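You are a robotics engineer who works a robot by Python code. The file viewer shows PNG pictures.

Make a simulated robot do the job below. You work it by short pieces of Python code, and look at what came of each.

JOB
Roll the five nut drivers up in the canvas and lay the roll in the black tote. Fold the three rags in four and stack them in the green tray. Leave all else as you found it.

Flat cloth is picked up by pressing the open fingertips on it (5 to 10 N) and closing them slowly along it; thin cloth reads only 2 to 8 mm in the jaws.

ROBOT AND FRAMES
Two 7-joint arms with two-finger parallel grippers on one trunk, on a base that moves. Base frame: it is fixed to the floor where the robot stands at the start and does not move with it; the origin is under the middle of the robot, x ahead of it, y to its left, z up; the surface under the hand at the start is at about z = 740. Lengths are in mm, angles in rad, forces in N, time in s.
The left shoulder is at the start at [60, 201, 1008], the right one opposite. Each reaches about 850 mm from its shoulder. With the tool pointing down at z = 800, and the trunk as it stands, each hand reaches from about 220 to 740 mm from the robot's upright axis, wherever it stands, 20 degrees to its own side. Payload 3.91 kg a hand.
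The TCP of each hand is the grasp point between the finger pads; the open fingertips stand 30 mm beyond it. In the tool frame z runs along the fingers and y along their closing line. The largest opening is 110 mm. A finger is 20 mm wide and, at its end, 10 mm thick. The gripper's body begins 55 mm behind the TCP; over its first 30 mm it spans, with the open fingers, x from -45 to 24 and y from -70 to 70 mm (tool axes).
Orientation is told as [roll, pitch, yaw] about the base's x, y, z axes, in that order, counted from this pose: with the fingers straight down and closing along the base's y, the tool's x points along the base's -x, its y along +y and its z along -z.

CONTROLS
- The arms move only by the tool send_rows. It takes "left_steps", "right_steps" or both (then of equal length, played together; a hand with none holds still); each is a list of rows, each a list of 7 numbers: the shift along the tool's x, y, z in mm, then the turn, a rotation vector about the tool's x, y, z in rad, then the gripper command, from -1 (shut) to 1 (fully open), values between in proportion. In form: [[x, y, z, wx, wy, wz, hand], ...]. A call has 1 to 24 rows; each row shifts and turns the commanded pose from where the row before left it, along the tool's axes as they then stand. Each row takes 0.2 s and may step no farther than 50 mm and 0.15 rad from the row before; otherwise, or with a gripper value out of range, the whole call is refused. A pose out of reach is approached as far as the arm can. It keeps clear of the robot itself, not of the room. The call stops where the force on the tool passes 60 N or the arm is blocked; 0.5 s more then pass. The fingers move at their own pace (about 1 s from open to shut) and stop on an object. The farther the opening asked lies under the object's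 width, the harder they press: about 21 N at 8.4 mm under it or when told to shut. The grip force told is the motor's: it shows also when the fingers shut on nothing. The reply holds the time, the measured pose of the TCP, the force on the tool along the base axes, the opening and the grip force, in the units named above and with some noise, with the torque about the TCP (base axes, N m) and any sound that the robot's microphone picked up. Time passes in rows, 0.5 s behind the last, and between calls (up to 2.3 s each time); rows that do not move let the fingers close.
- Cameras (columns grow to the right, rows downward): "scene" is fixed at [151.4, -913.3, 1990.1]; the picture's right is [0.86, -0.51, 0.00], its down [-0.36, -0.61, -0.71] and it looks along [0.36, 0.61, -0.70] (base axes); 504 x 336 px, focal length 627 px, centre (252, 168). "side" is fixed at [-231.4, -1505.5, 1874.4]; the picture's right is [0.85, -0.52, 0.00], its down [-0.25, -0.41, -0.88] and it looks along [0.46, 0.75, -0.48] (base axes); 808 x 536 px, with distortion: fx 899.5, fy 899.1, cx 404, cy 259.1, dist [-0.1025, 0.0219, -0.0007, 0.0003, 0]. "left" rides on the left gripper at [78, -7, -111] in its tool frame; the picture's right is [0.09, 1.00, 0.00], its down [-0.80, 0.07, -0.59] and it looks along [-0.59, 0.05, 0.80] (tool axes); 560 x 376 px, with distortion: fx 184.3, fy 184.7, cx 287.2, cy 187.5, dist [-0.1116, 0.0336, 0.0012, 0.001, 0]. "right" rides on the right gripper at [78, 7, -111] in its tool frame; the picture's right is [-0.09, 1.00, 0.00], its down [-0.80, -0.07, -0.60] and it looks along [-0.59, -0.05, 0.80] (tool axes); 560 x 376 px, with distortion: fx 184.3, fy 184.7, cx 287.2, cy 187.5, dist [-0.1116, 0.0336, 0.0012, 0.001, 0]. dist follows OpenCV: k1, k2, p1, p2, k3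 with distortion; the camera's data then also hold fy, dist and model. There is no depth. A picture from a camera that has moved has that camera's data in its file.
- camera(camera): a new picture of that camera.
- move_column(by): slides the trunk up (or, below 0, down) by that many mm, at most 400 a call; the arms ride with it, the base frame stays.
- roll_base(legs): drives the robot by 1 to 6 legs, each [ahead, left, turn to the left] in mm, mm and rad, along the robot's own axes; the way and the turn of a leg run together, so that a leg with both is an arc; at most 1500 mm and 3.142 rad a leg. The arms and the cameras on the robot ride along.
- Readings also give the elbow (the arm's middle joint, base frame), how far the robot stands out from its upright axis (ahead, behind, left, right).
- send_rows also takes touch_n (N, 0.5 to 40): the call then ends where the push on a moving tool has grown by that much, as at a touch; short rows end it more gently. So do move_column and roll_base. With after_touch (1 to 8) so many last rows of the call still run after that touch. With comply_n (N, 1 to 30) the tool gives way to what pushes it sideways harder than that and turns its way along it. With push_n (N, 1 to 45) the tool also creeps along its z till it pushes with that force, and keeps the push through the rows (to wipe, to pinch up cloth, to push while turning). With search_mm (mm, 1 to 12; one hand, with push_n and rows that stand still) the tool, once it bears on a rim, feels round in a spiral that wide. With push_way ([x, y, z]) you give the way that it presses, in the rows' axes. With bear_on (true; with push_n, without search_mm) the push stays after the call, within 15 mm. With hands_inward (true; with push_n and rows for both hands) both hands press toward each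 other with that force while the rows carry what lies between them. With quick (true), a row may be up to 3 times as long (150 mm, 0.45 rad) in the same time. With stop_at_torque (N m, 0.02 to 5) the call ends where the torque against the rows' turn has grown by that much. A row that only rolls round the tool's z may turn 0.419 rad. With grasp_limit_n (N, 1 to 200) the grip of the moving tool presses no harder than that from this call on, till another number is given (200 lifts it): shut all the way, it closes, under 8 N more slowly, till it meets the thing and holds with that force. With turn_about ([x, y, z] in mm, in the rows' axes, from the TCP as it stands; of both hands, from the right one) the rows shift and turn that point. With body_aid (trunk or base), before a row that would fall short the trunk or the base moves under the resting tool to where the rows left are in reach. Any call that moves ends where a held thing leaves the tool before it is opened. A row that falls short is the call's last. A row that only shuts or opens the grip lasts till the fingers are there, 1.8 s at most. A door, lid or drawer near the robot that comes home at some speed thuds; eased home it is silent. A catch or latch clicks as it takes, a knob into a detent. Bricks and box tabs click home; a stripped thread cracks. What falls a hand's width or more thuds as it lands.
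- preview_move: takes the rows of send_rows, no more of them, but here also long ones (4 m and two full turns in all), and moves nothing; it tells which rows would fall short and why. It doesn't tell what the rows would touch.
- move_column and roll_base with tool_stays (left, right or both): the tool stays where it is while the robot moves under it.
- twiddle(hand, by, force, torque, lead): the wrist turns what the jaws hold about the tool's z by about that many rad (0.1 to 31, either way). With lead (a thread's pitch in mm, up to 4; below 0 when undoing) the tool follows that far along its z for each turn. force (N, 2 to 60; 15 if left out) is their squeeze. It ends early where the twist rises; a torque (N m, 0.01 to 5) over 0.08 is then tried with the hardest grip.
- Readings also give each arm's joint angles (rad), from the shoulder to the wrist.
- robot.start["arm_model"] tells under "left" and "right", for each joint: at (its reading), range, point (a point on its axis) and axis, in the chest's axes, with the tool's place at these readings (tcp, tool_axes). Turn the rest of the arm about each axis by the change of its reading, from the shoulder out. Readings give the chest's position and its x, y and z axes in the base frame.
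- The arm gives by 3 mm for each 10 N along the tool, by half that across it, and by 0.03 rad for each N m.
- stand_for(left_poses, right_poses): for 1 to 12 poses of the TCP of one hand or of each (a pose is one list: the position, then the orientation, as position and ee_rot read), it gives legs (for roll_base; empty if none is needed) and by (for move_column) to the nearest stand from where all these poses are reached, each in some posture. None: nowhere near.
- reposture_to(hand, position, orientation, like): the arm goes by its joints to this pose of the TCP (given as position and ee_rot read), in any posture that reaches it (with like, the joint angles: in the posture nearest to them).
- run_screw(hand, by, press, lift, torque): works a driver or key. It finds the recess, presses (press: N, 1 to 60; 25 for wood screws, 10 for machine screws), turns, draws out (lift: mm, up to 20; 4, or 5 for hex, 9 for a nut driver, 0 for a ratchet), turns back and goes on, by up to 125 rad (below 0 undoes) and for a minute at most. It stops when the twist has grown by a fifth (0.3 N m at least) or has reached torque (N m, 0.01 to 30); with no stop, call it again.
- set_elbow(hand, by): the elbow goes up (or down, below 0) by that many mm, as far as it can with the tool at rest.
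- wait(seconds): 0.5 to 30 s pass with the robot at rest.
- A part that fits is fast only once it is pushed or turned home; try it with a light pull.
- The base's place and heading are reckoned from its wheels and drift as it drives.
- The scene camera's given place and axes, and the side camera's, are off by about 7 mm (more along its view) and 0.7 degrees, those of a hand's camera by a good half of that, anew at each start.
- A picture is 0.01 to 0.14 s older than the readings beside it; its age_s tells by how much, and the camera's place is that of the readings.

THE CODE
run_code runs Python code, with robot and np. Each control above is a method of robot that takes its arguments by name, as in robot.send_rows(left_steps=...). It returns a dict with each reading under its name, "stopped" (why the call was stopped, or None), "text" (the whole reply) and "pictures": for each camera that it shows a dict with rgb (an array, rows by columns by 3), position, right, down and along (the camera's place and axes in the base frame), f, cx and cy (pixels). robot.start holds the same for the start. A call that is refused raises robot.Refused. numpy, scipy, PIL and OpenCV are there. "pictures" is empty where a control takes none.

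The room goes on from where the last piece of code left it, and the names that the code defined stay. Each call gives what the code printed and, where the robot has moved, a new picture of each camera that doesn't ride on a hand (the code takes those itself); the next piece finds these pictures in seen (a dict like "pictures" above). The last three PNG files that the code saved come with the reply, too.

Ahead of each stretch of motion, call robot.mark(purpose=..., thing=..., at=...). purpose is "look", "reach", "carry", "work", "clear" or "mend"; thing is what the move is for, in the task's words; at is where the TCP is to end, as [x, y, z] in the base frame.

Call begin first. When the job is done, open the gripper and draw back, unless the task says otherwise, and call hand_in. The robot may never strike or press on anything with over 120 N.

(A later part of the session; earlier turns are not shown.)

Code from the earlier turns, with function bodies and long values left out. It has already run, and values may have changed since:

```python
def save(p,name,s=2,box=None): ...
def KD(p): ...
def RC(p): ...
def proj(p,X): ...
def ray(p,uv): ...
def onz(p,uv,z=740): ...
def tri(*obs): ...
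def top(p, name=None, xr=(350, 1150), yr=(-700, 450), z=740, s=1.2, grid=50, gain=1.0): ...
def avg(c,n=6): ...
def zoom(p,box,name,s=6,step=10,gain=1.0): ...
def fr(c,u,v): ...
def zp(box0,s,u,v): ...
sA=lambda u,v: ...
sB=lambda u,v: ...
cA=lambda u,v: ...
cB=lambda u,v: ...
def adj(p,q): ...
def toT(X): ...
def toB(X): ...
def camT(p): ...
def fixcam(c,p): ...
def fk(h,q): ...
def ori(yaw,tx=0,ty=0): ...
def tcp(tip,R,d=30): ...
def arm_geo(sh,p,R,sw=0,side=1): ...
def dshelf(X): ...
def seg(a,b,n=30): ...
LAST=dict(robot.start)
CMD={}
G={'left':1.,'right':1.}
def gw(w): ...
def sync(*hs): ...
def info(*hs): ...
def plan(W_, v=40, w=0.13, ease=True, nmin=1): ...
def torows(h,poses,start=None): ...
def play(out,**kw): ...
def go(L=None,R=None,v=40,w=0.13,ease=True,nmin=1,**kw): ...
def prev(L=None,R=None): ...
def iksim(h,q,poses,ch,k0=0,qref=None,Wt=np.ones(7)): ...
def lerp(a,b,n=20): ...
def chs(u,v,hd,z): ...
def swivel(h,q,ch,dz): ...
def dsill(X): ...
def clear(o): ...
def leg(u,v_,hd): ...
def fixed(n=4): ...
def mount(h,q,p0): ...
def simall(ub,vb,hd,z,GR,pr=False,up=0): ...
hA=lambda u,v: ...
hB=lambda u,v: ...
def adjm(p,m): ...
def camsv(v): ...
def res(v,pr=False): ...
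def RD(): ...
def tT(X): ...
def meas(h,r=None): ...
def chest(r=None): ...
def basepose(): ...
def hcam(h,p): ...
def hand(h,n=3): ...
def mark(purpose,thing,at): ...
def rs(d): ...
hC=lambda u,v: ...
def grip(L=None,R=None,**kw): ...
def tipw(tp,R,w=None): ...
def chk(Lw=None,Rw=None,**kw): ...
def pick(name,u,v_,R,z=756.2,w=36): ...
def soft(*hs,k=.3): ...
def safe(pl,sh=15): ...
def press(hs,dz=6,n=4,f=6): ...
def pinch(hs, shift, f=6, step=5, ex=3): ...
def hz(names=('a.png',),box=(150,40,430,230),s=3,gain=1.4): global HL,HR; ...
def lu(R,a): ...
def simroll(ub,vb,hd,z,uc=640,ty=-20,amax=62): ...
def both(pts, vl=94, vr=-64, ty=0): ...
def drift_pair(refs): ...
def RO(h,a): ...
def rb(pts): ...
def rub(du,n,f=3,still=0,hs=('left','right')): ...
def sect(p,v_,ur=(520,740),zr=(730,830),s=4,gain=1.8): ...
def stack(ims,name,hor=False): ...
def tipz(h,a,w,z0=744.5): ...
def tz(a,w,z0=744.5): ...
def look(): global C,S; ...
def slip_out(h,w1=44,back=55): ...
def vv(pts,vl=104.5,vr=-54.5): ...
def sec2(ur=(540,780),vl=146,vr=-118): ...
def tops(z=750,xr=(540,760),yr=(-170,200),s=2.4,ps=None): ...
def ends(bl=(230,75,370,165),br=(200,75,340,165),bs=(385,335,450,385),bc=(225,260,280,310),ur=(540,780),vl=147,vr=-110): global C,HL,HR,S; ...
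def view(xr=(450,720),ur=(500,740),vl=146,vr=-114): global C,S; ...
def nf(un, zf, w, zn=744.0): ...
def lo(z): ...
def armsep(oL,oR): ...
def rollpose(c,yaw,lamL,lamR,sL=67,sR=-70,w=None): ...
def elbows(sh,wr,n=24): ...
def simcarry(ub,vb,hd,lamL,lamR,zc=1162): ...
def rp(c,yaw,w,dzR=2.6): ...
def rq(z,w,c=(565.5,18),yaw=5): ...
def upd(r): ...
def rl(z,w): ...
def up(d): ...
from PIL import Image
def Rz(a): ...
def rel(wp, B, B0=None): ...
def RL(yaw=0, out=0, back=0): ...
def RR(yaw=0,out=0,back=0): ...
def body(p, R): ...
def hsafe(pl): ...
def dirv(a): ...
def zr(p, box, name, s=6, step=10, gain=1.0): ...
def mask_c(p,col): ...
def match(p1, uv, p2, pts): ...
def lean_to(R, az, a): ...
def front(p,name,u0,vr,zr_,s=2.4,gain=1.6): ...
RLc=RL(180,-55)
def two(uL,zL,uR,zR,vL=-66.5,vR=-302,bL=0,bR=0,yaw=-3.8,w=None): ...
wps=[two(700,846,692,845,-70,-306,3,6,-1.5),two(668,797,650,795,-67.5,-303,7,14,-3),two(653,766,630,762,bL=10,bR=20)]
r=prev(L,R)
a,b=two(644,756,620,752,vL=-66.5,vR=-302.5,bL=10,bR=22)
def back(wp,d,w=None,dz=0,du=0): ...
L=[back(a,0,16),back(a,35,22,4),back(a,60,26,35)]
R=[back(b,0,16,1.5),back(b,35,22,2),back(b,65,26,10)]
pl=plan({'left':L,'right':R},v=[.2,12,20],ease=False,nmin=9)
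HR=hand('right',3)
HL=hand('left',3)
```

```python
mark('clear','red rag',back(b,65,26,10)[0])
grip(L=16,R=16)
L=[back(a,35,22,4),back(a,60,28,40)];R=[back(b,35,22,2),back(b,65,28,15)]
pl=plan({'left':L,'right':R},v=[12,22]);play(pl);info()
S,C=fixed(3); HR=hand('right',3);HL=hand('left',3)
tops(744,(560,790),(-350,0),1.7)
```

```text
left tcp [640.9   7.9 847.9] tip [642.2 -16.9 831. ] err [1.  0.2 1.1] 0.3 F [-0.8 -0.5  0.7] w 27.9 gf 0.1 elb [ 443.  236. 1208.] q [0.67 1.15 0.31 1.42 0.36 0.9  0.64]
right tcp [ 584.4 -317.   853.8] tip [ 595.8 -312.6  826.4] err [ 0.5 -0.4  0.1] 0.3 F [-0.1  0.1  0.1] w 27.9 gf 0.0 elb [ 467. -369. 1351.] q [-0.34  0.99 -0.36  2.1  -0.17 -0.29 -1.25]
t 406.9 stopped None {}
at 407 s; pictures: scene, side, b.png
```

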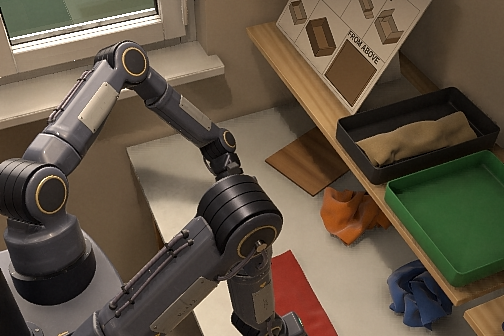

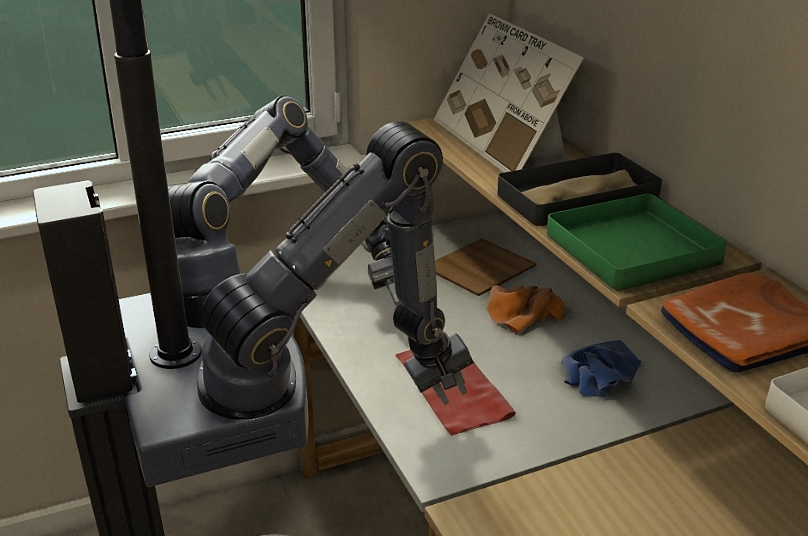

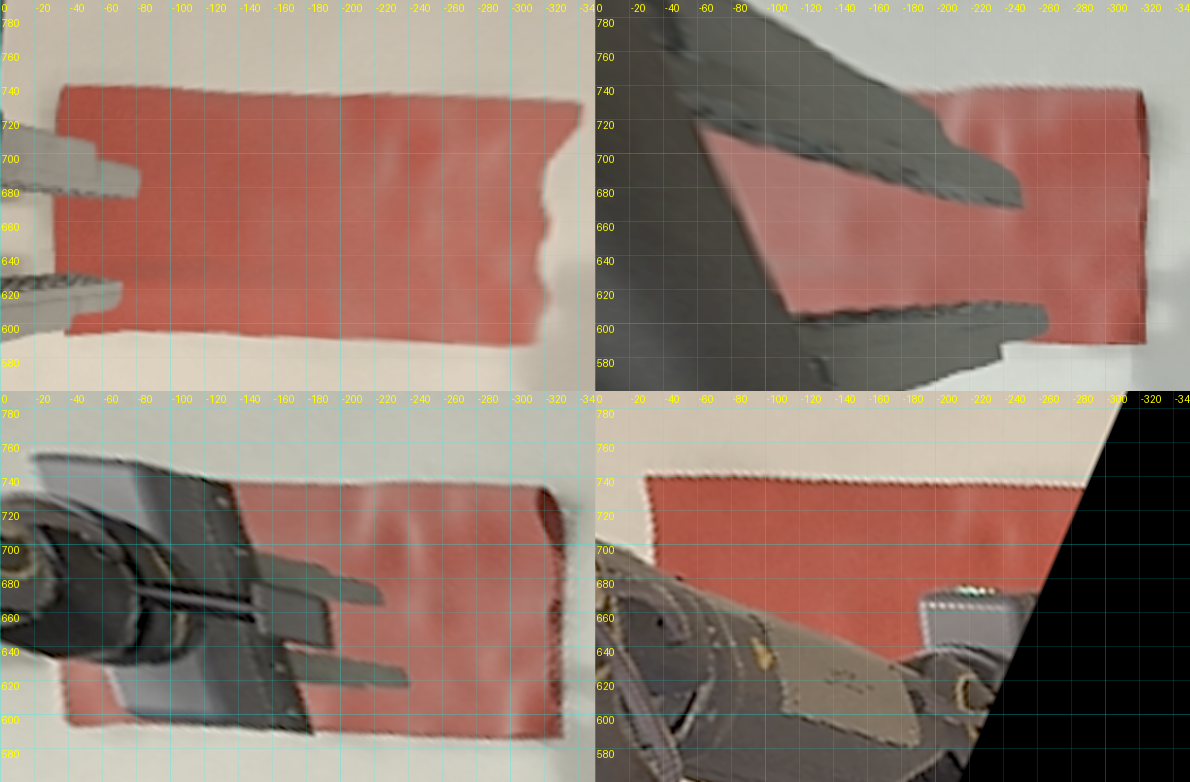

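```python
top(HL,'a.png',(570,760),(-340,-10),744,3.2,20,1.4)
def pair(c,yaw,sep,oL,oR,bk=0,w=None):
    d=Rz(yaw)@[0,sep/2,0];c=np.array(c,float)
    return tipw(c+d,RL(yaw,oL,bk),w),tipw(c-d,RR(yaw,oR,bk),w)
def foot(B,fr=270,hw=270,r_=90):
    # distance from the base's outline to the table's right leg
    P_=np.array([[u,v] for u in(497,545,900) for v in(-405,-455)]);Q=(np.c_[P_-B[:2],np.zeros(len(P_))]@Rz(B[2]))[:,:2]
    d=np.maximum(abs(Q)-[fr-r_,hw-r_],0);return (np.linalg.norm(d,axis=1)-r_).min()
qL0=[0.1,0.55,0.5,1.8,-0.6,0.9,-0.7];qR0=[-0.26,0.4,-0.03,1.89,-0.2,0.9,-1.22]
def trayway(B,bk=35,yaw=0):
    s=np.array([B[0],B[1],0])+Rz(B[2])@[430,-60,1255]
    ws=[pair(s,B[2],104,12,12,0),pair([900,-324,1255],yaw,104,12,12,bk*.7),pair([1045,-324,1235],yaw,104,12,12,bk),pair([1045,-324,1195],yaw,104,12,12,bk),pair([911,-324,1072],yaw,104,12,12,25)]
    out=[]
    for i in (0,1):
        ps=[]
        for a,b in zip(ws[:-1],ws[1:]):ps+=lerp(a[i],b[i],6)
        out.append(ps)
    return out
for B in ((360,-60,-15),(400,-60,-15),(400,-40,-20),(420,-85,-8),(420,-105,0),(380,-105,0),(366,41,-33),(400,-10,-26)):
    ch=chs(*B,1145);w_=trayway(B);o=[iksim(h,q,[ps[0]]*4+ps,ch)[4:] for h,q,ps in (('left',qL0,w_[0]),('right',qR0,w_[1]))]
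    print(B,'leg',foot(np.array(B,float)).round(),[ (round(max(np.linalg.norm(x[1][5]-x[1][1]) for x in k)),round(max(x[2] for x in k)),round(max(x[0][5] for x in k),2)) for k in o],round(armsep(*o)))
```

```text
(360, -60, -15) leg 35.0 [(625, 0, np.float64(1.58)), (633, 0, np.float64(1.56))] 172
(400, -60, -15) leg 36.0 [(597, 0, np.float64(1.58)), (599, 0, np.float64(1.56))] 172
(400, -40, -20) leg 45.0 [(593, 0, np.float64(1.58)), (620, 0, np.float64(1.56))] 171
(420, -85, -8) leg 29.0 [(592, 0, np.float64(1.58)), (555, 0, np.float64(1.56))] 172
(420, -105, 0) leg 30.0 [(606, 0, np.float64(1.58)), (528, 0, np.float64(1.56))] 173
(380, -105, 0) leg 30.0 [(635, 0, np.float64(1.58)), (561, 0, np.float64(1.56))] 173
(366, 41, -33) leg 122.0 [(622, 0, np.float64(1.58)), (650, 405, np.float64(2.01))] 143
(400, -10, -26) leg 65.0 [(592, 0, np.float64(1.58)), (648, 0, np.float64(1.56))] 170
at 407 s; pictures: a.png
```

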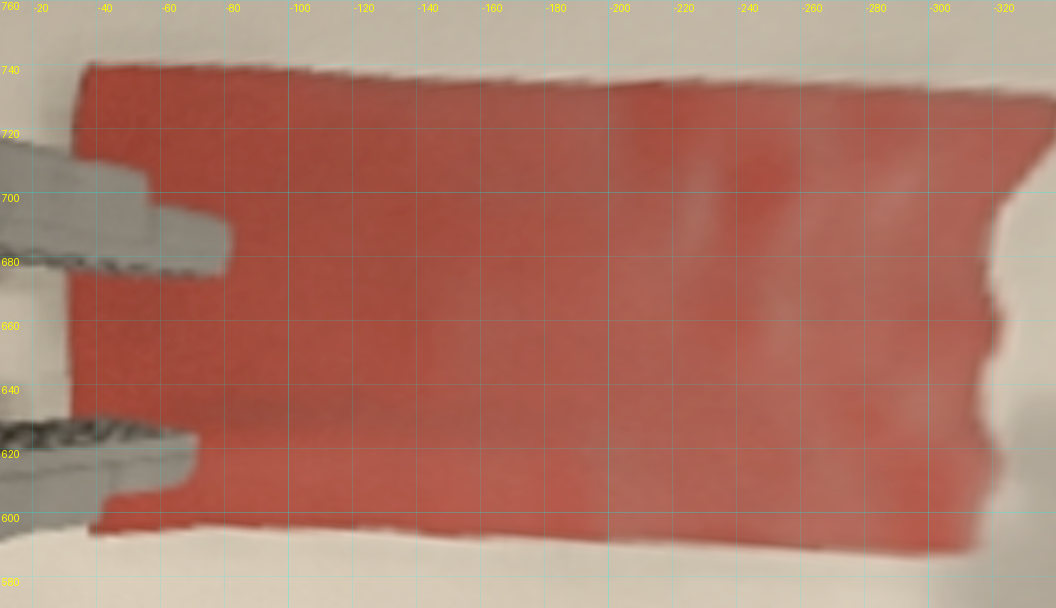

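```python
def ridge(un,vn,uf,vf,z,w=None,on=16,of=8):
    yaw=np.degrees(np.arctan2(vf-vn,uf-un))+90
    return tipw([un,vn,z],RL(yaw,on),w),tipw([uf,vf,z],RR(yaw,of),w)
a,b=ridge(612,-178,715,-180,775,38)
L=[tipw([615,-110,835],lean_to(RL(125,0),125,32),34),a];R=[tipw([675,-255,830],RR(50,8,8),34),b]
pl=plan({'left':L,'right':R},v=30,w=.13);hsafe(pl);safe(pl);r=prev(L,R)
print(armsep(*[iksim(h,LAST[h+'_joint angles'],[(x,y) for x,y,_ in pl[h]],chest()) for h in pl]))
```

```text
left hand to shelf+bins 167.0 lowest body z 832.0 max v 204.0
right hand to shelf+bins 44.0 lowest body z 856.0 max v -109.0
hand-hand 43.0
left 16 {'shelf': 181, 'elbv': 235, 'sill': 222, 'err': 0, 'elb': [446.0, -169.0, 1296.0], 'q': [-0.73, 1.33, -0.46, 1.75, 0.2, 0.06, 0.36]}
right 16 {'shelf': 55, 'elbv': -346, 'sill': 584, 'err': 0, 'elb': [536.0, -346.0, 1166.0], 'q': [-0.15, 1.56, 0.32, 0.78, -0.7, 1.15, -2.5]}
every row is in reach
146.32442974186853
at 407 s; pictures: scene, side
```

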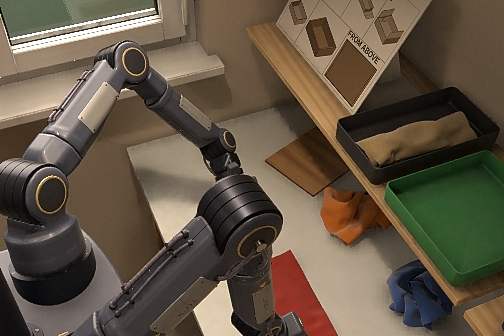

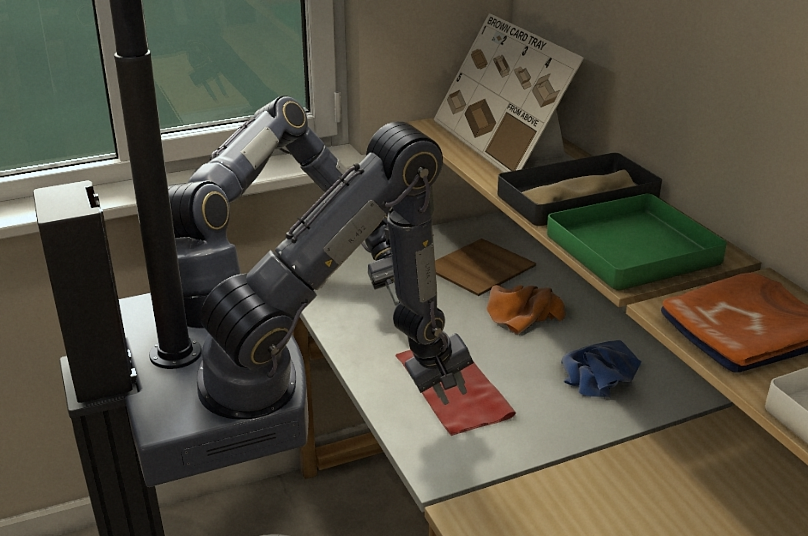

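```python
mark('reach','red rag',b[0])
play(pl);info()
S,C=fixed(3); HR=hand('right',3);HL=hand('left',3)
tops(744,(560,790),(-350,0),1.7)
```

```text
left tcp [ 604.9 -177.3  804.5] tip [ 613.2 -177.4  775.7] err [1.2 0.6 0.7] 0.2 F [ 0.9 -0.3  0.2] w 37.0 gf 0.1 elb [ 444. -169. 1298.] q [-0.73  1.32 -0.46  1.75  0.2   0.05  0.35]
right tcp [ 719.5 -181.6  804.5] tip [ 715.3 -181.6  774.8] err [ 0.3 -1.5 -0.2] 0.3 F [ 0.  -0.1  0.1] w 37.0 gf 0.1 elb [ 534. -347. 1170.] q [-0.16  1.55  0.3   0.79 -0.69  1.14 -2.5 ]
t 411.3 stopped None {}
at 411 s; pictures: scene, side, b.png
```

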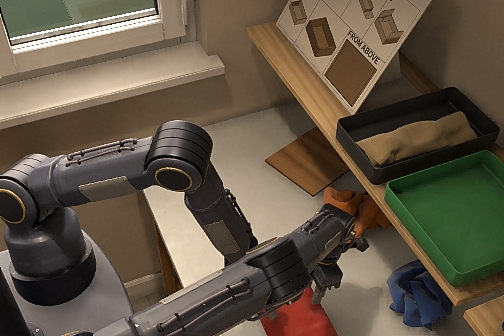

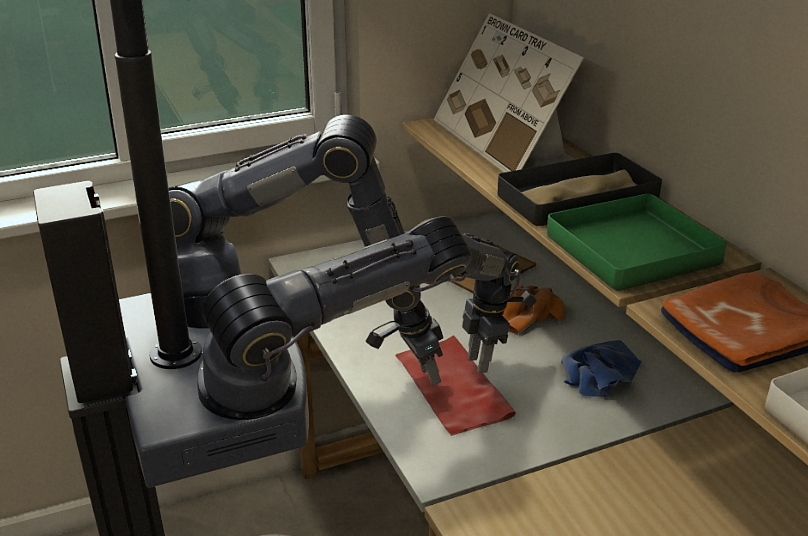

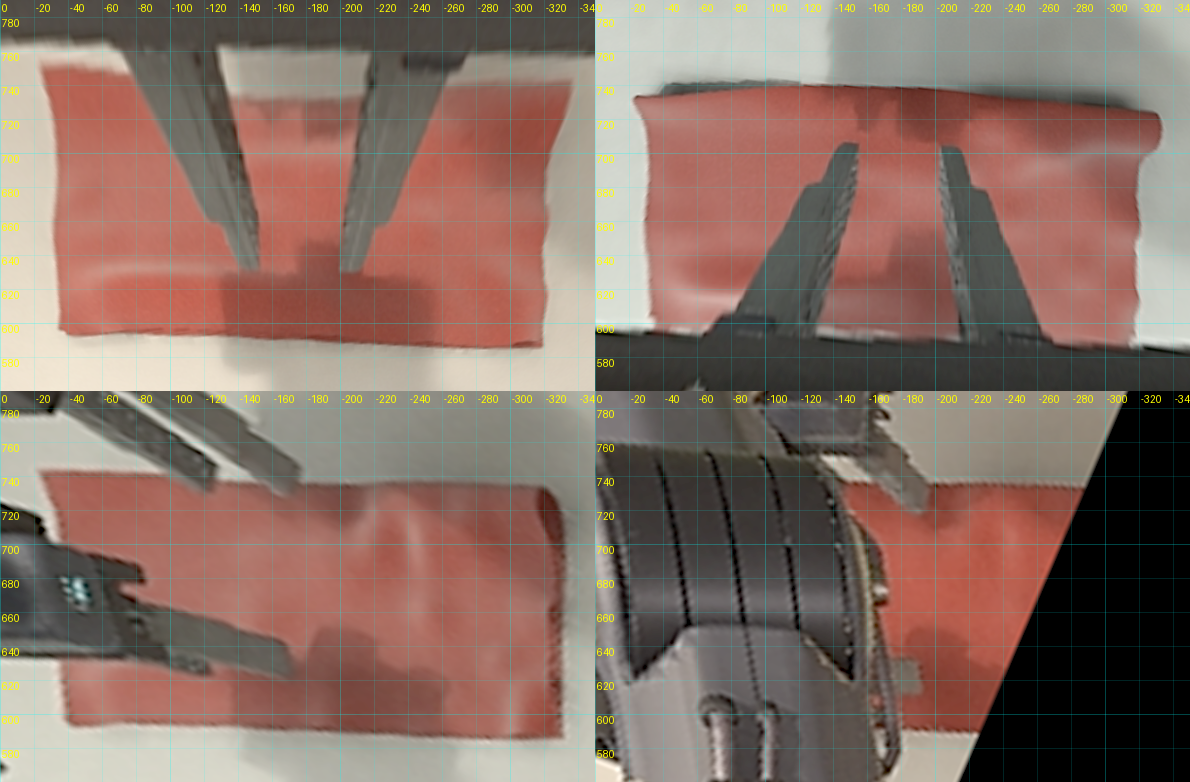

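```python
a,b=ridge(611,-175.5,715,-177,751,36)
b=(b[0]-[0,0,1.5],b[1],b[2])
soft()
go([a],[b],v=10,ease=False)
mark('work','red rag',b[0]-[0,0,6])
press(['left','right'],4,3,6);info()
pinch(['left','right'],{});info()
S,C=fixed(3); HR=hand('right',3);HL=hand('left',3)
stack([HL['rgb'][40:230,100:480],HR['rgb'][40:230,100:480]],'a.png',False)
Image.open('a.png').resize((1140,1140),Image.BICUBIC).save('a.png')
```

```text
left tcp [ 604.8 -176.2  774.1] tip [ 613.  -176.3  745.2] err [0. 0. 0.] 0.1 F [-0.7 -0.3  5.1] w 35.9 gf 0.1 elb [ 456. -174. 1271.] q [-0.7   1.4  -0.45  1.71  0.21  0.01  0.36]
right tcp [ 718.1 -176.9  771.8] tip [ 713.9 -176.9  742.1] err [0. 0. 0.] 0.1 F [-0.7  0.4  7.5] w 35.6 gf 0.1 elb [ 534. -337. 1142.] q [-0.16  1.64  0.3   0.71 -0.69  1.12 -2.52]
t 413.9 stopped None {}
left tcp [ 604.9 -176.3  774. ] tip [ 613.3 -176.5  745.2] err [0. 0. 0.] 0.2 F [-0.9 -0.4  6.4] w 4.8 gf 2.9 elb [ 456. -174. 1271.] q [-0.7   1.4  -0.45  1.71  0.21  0.    0.36]
right tcp [ 718.1 -177.4  771.9] tip [ 714.  -177.4  742.2] err [0. 0. 0.] 0.1 F [0.1 1.  4.8] w 5.5 gf 3.0 elb [ 534. -338. 1143.] q [-0.16  1.63  0.3   0.72 -0.69  1.12 -2.52]
t 422.8 stopped None {}
at 423 s; pictures: scene, side, a.png
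```

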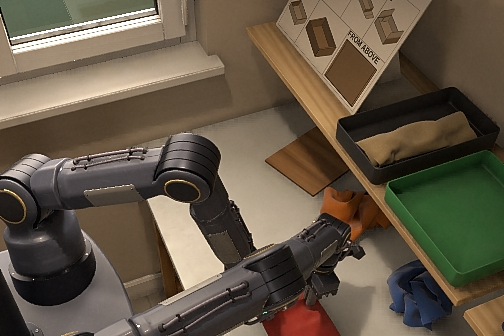

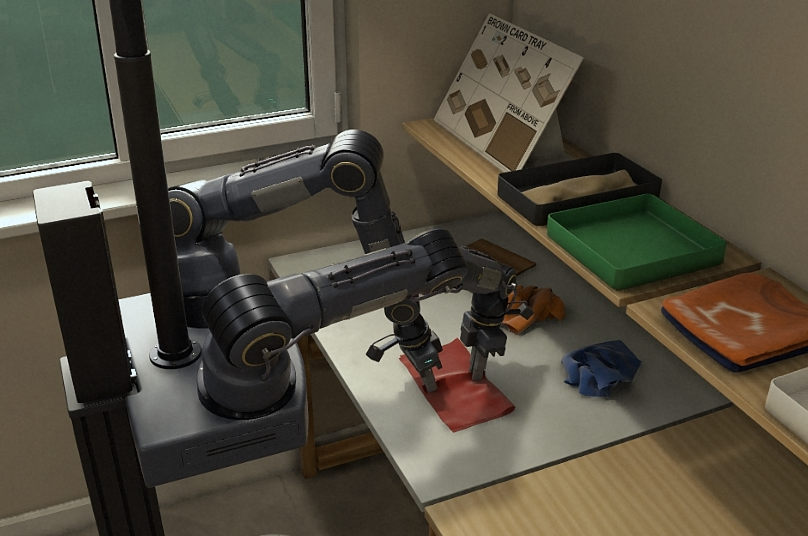

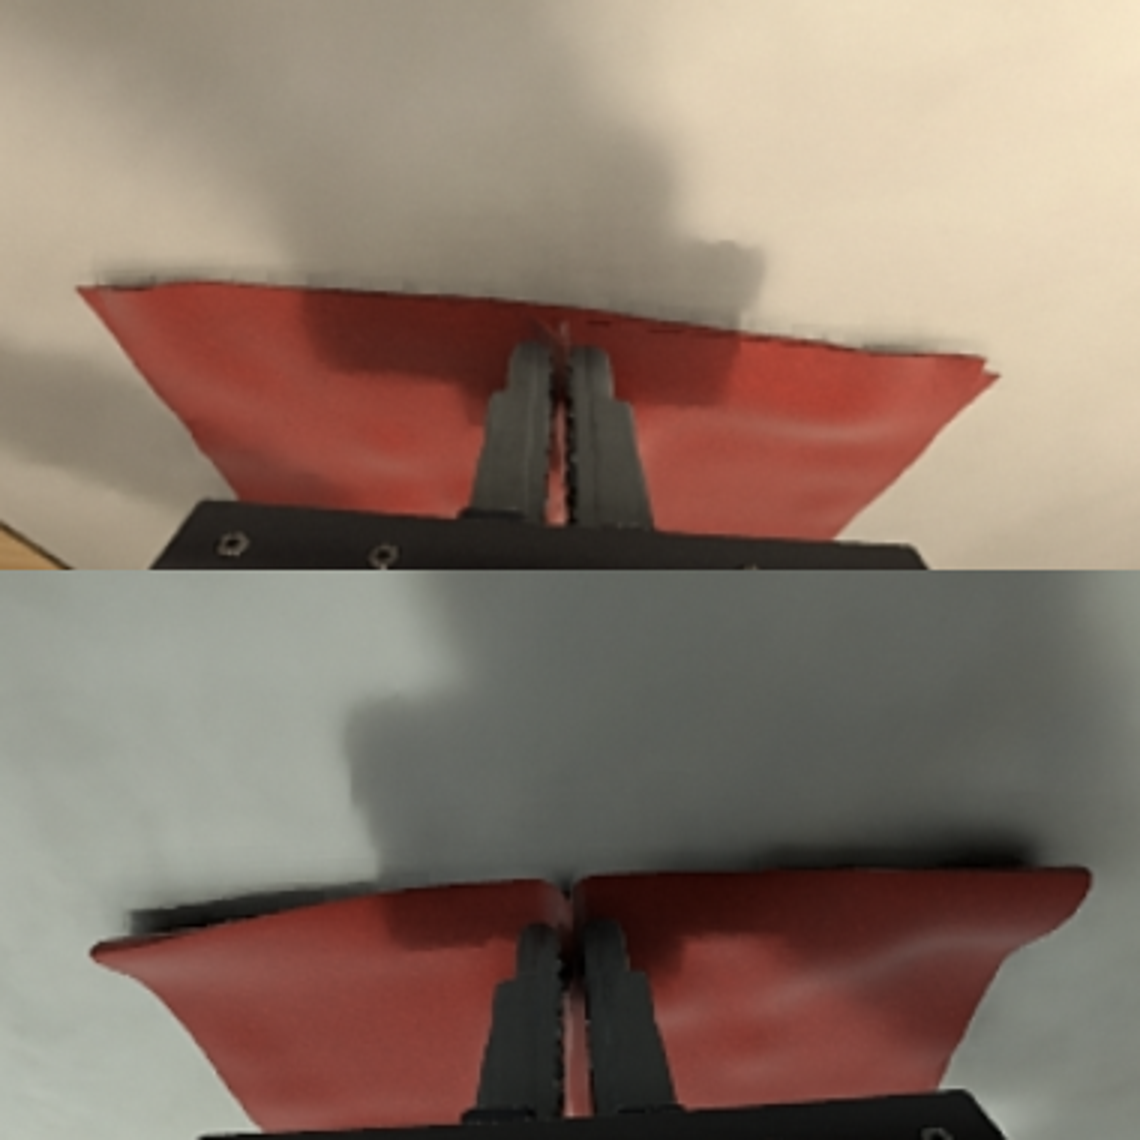

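```python
print(LAST['text']);print(G)
r=robot.camera(camera='left');print({k:v for k,v in r.items() if k not in('pictures',)})
zoom(HL,(250,125,330,220),'a.png',9,10,1.8);zoom(HR,(250,125,330,220),'b.png',9,10,2)
```

```text
t: 422.8
left_position: [576.4, -253.5, 774.0]
left_ee_rot: [-0.003, -0.283, -0.14]
left_force: [-0.9, -0.3, 6.4]
left_mean force: [-0.34, -0.06, 6.14]
left_ft_torque: [0.02, 0.05, 0.03]
left_width: 4.8
left_finger_force: 2.9
left_joint angles: [-0.696, 1.405, -0.449, 1.709, 0.208, 0.005, 0.356]
left_elbow: [430.0, -231.0, 1271.0]
right_position: [688.5, -269.0, 771.9]
right_ee_rot: [0.0, -0.138, 3.0]
right_force: [0.2, 1.0, 4.8]
right_mean force: [-0.47, -0.14, 6.13]
right_ft_torque: [0.01, 0.0, -0.02]
right_width: 5.5
right_finger_force: 3.0
right_joint angles: [-0.155, 1.634, 0.295, 0.721, -0.691, 1.117, -2.522]
right_elbow: [486.0, -404.0, 1143.0]
left joints allow a turn about the tool's z of: [6.283, -5.236]
right joints allow a turn about the tool's z of: [4.538, -0.524]
trunk travel left (down, up): [-590.0, 0.0]
robot x, y, heading: [115.9, -209.9, -0.129]
stands out: [700.0, 290.0, 300.0, 290.0]
chest position: [117.0, -210.0, 1145.0]
chest axes: [[0.9917, -0.1289, -0.002], [0.1289, 0.9917, 0.0002], [0.0019, -0.0005, 1.0]]
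stops so far: 1
{'left': -1.0, 'right': -1.0}
{'stopped': None, 'text': 'taken', 'taken': ''}
at 423 s; pictures: a.png, b.png
```

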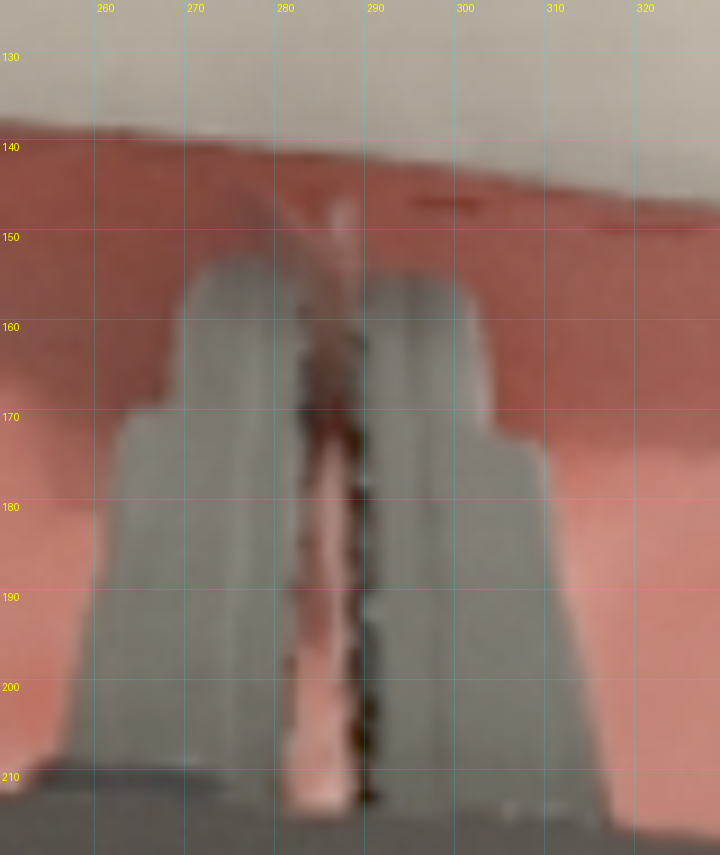

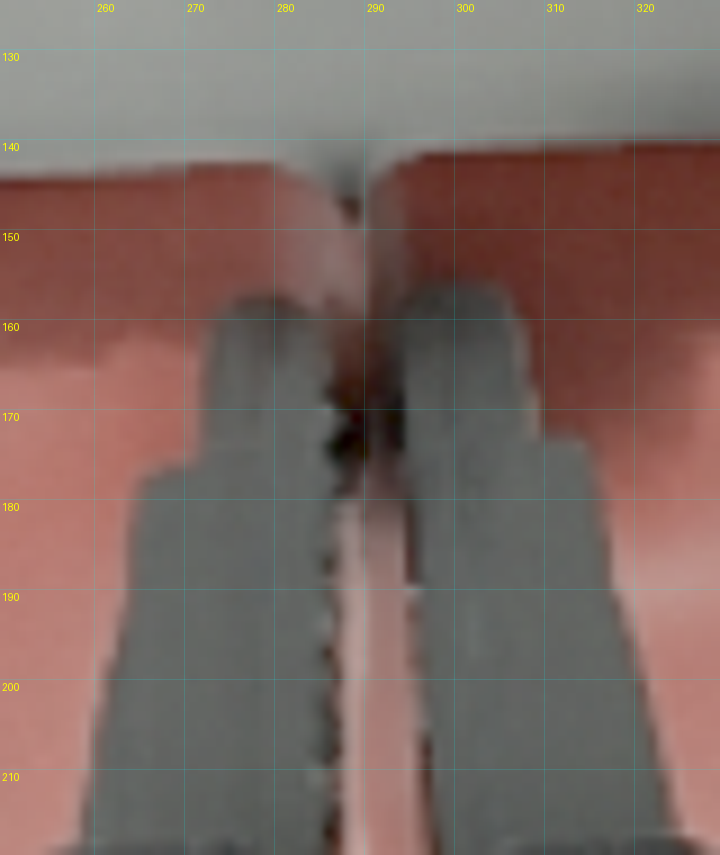

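```python
HR=hand('right',6);HL=hand('left',6);S,C=fixed(6)
top(HL,'a.png',(570,680),(-340,-10),743,3.4,20,1.6)
zoom(S,(390,330,525,440),'b.png',8,10,1.6)
top(HR,'c.png',(650,760),(-340,-10),743,3.4,20,1.8)
```

```text
at 423 s; pictures: a.png, b.png, c.png
```

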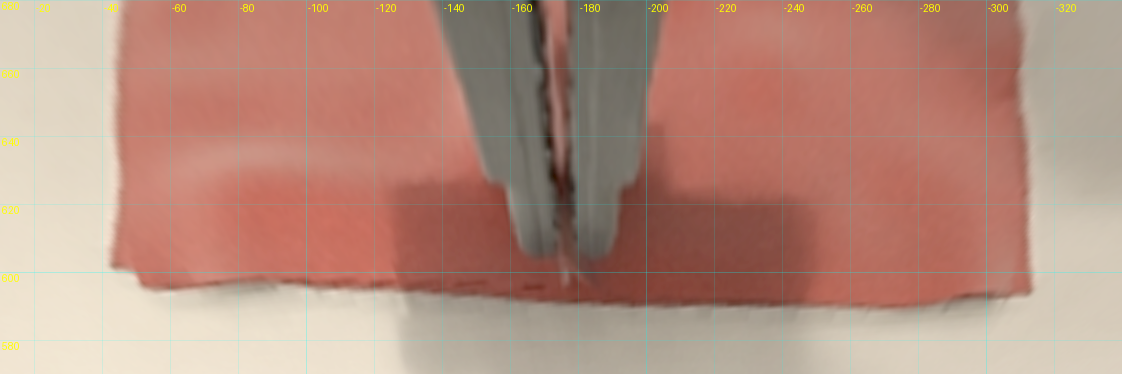

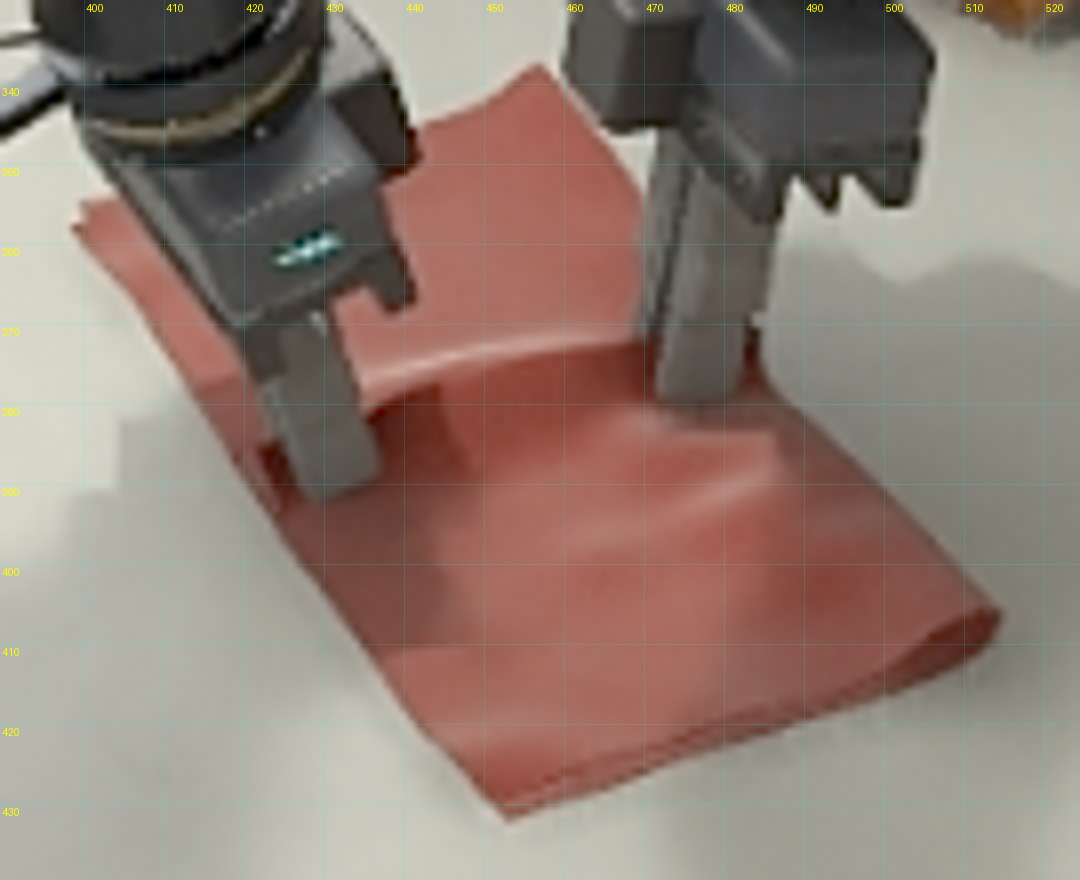

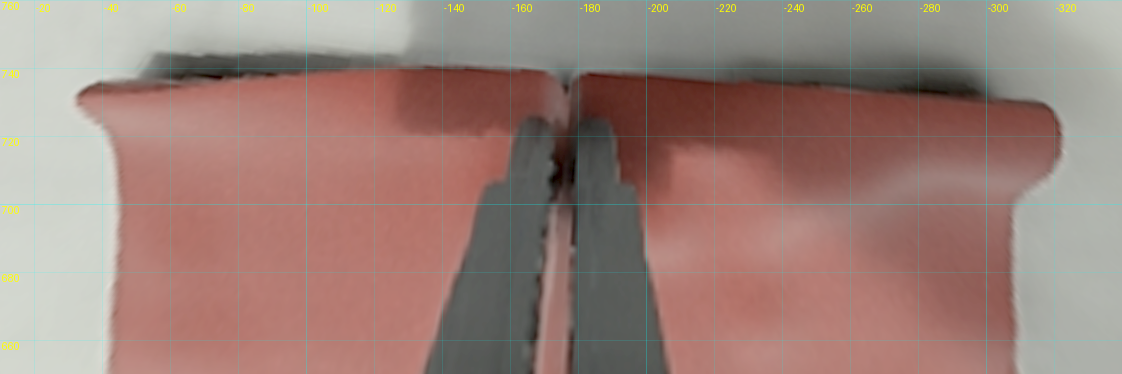

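```python
r=upd(robot.send_rows(left_steps=[[0,0,0,0,0,0,-1]],right_steps=[[0,0,0,0,0,0,-1]],grasp_limit_n=200));info()
soft()
mark('carry','red rag',CMD['right'][0]+[0,0,25])
go([(CMD['left'][0]+[0,0,25],None)],[(CMD['right'][0]+[0,0,27],None)],v=9);info()
HR=hand('right',4);HL=hand('left',4);S,C=fixed(4)
zoom(HL,(190,100,390,220),'a.png',6,10,1.7);zoom(S,(390,320,525,440),'b.png',8,10,1.6);zoom(HR,(190,100,390,220),'c.png',6,10,1.9)
```

```text
left tcp [ 604.9 -176.3  774. ] tip [ 613.3 -176.5  745.2] err [0. 0. 0.] 0.2 F [-0.5 -0.5  6.1] w 4.8 gf 2.9 elb [ 456. -174. 1271.] q [-0.7   1.4  -0.45  1.71  0.21  0.    0.36]
right tcp [ 718.1 -177.3  771.9] tip [ 713.9 -177.3  742.2] err [-0.   0.1  0. ] 0.1 F [0.  0.6 4.9] w 5.5 gf 3.2 elb [ 534. -338. 1143.] q [-0.16  1.63  0.3   0.72 -0.69  1.12 -2.52]
t 423.0 stopped None {}
left tcp [ 604.8 -176.   796.9] tip [ 613.  -176.1  768.1] err [-0.2  0.4 -2.1] 0.1 F [ 0.3  0.2 -0.3] w 2.4 gf 20.6 elb [ 448. -170. 1292.] q [-0.72  1.34 -0.46  1.75  0.21  0.04  0.35]
right tcp [ 717.2 -177.1  797.2] tip [ 713.  -177.1  767.5] err [-0.8  0.2 -1.7] 0.0 F [0.1 0.  0.1] w 5.5 gf 2.9 elb [ 535. -344. 1165.] q [-0.16  1.57  0.3   0.78 -0.68  1.13 -2.5 ]
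t 424.3 stopped None {}
at 424 s; pictures: scene, side, a.png, b.png, c.png
```

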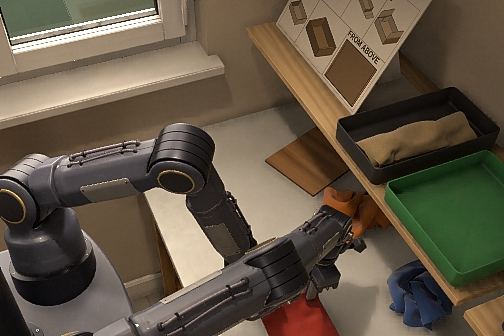

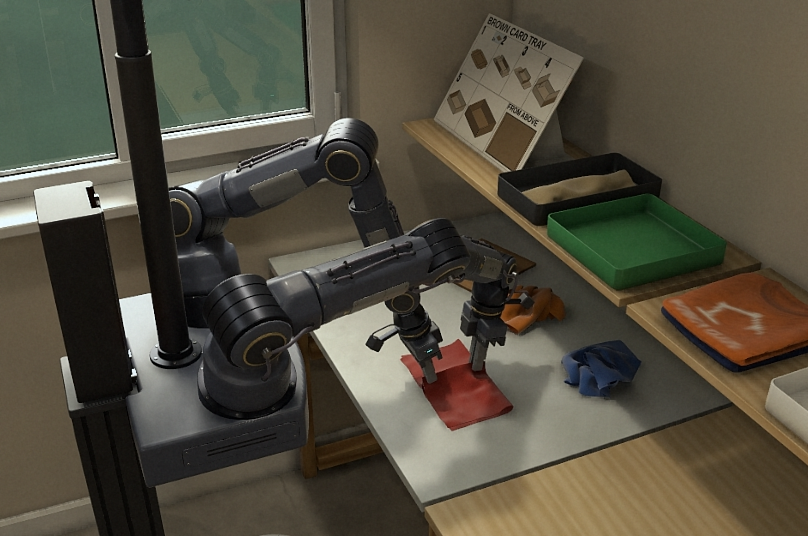

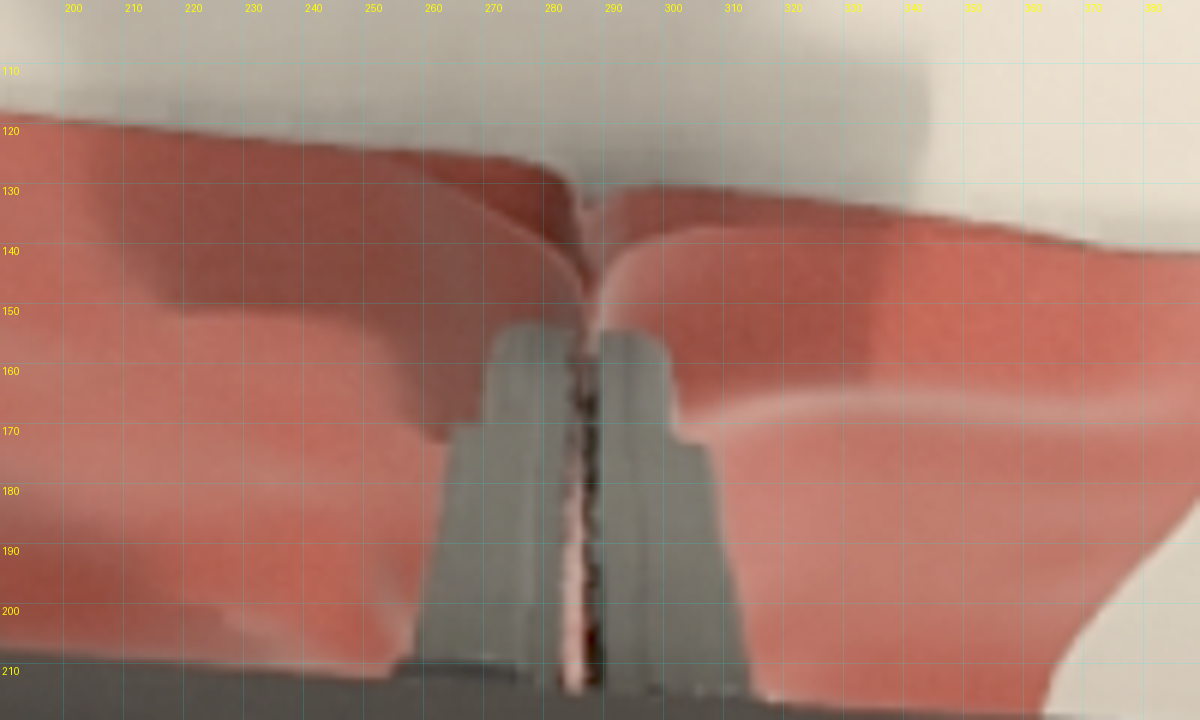

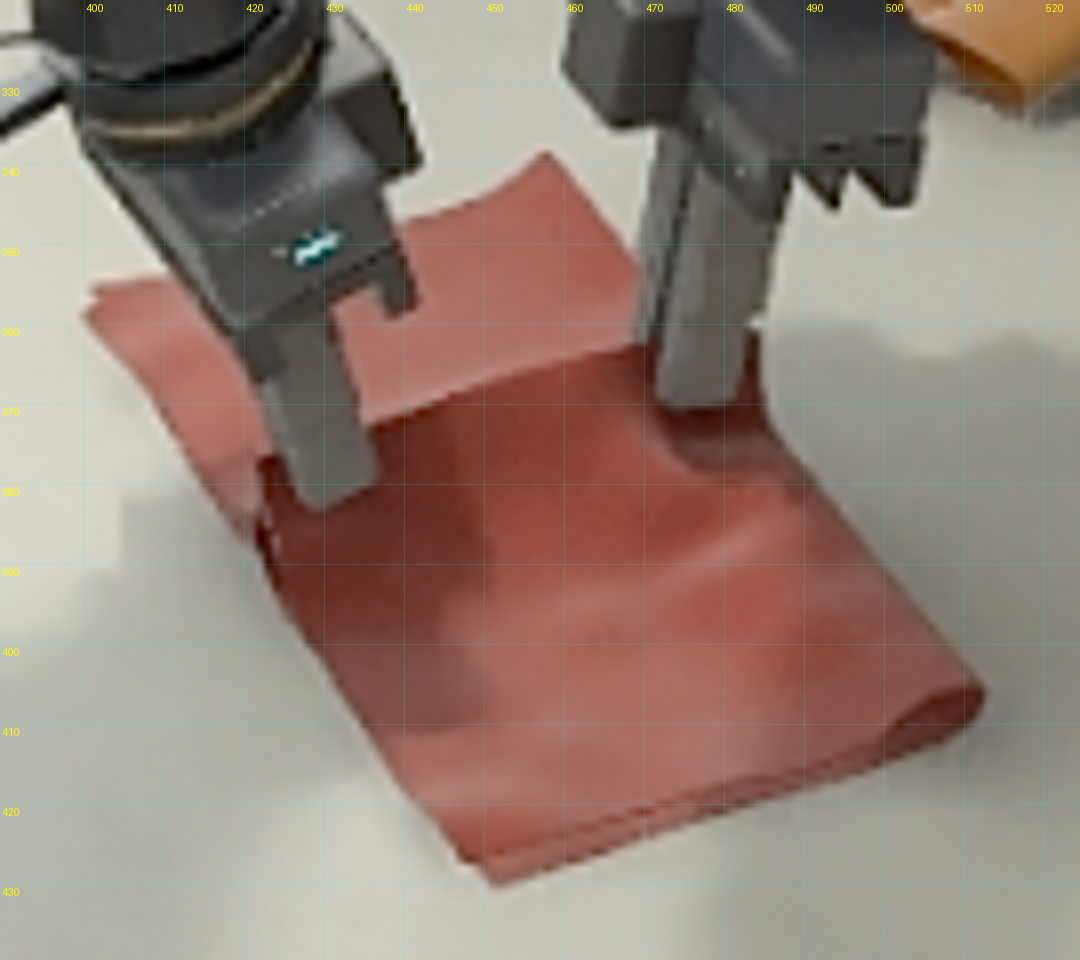

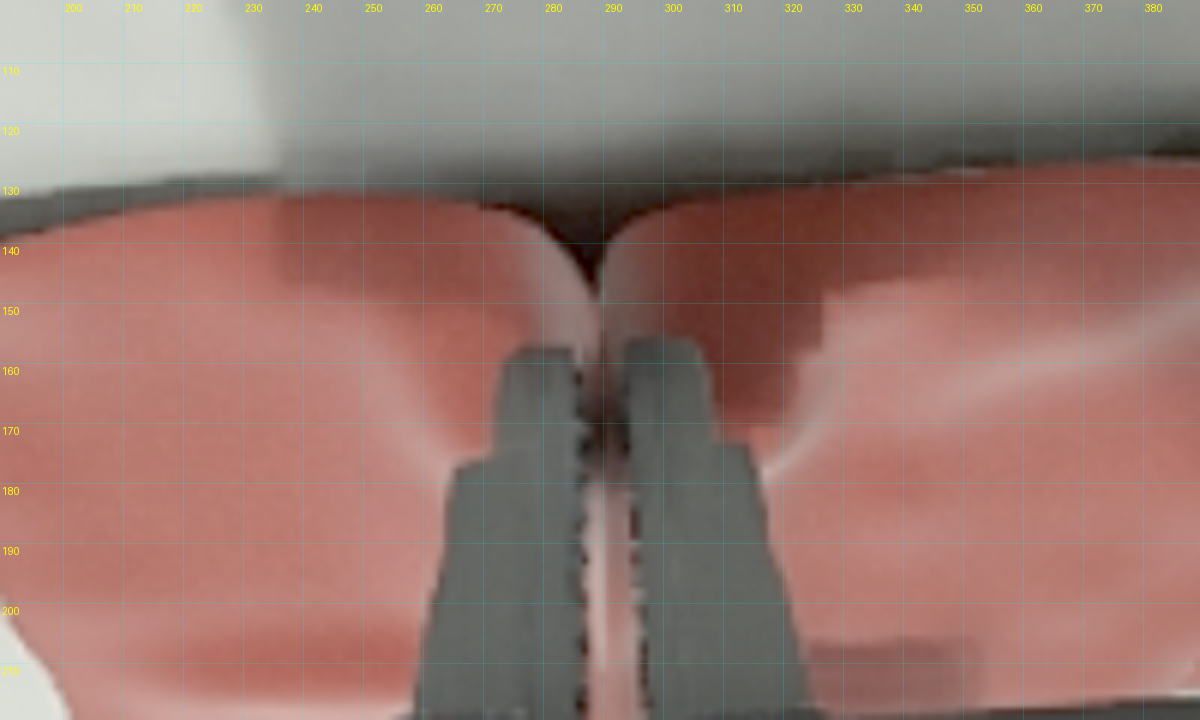

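```python
pL,RLr=CMD['left'];tL=pL+30*RLr[:,2]
mark('mend','red rag',tcp([613,-176,746.5],RLr))
grip(L=28)
go([tipw([613,-176,746.5],RLr,28)],v=8);info('left')
HLa=hand('left',3)
grip(L=0);info()
HL=hand('left',4);S,C=fixed(4)
zoom(HLa,(190,100,390,220),'c.png',6,10,1.7);zoom(HL,(190,100,390,220),'a.png',6,10,1.7);zoom(S,(390,320,525,440),'b.png',8,10,1.6)
```

```text
left tcp [ 604.3 -175.   774.4] tip [ 612.7 -175.2  745.6] err [-0.3  0.8 -0.9] 0.1 F [ 0.3 -0.1  1.9] w 28.4 gf 0.0 elb [ 457. -173. 1272.] q [-0.7   1.4  -0.45  1.71  0.21  0.    0.35]
t 426.3 stopped None {}
left tcp [ 604.4 -174.6  774.3] tip [ 612.6 -174.8  745.4] err [-0.3  1.2 -1. ] 0.3 F [ 0.2 -0.3  2.4] w 3.7 gf 20.3 elb [ 457. -172. 1272.] q [-0.69  1.4  -0.45  1.71  0.21  0.    0.35]
right tcp [ 717.3 -177.2  797. ] tip [ 713.2 -177.2  767.3] err [-0.7  0.1 -1.9] 0.0 F [-0.3  0.2 -0.2] w 5.5 gf 2.8 elb [ 535. -343. 1165.] q [-0.16  1.57  0.3   0.78 -0.68  1.13 -2.5 ]
t 428.2 stopped None {}
at 428 s; pictures: scene, side, c.png, a.png, b.png
```

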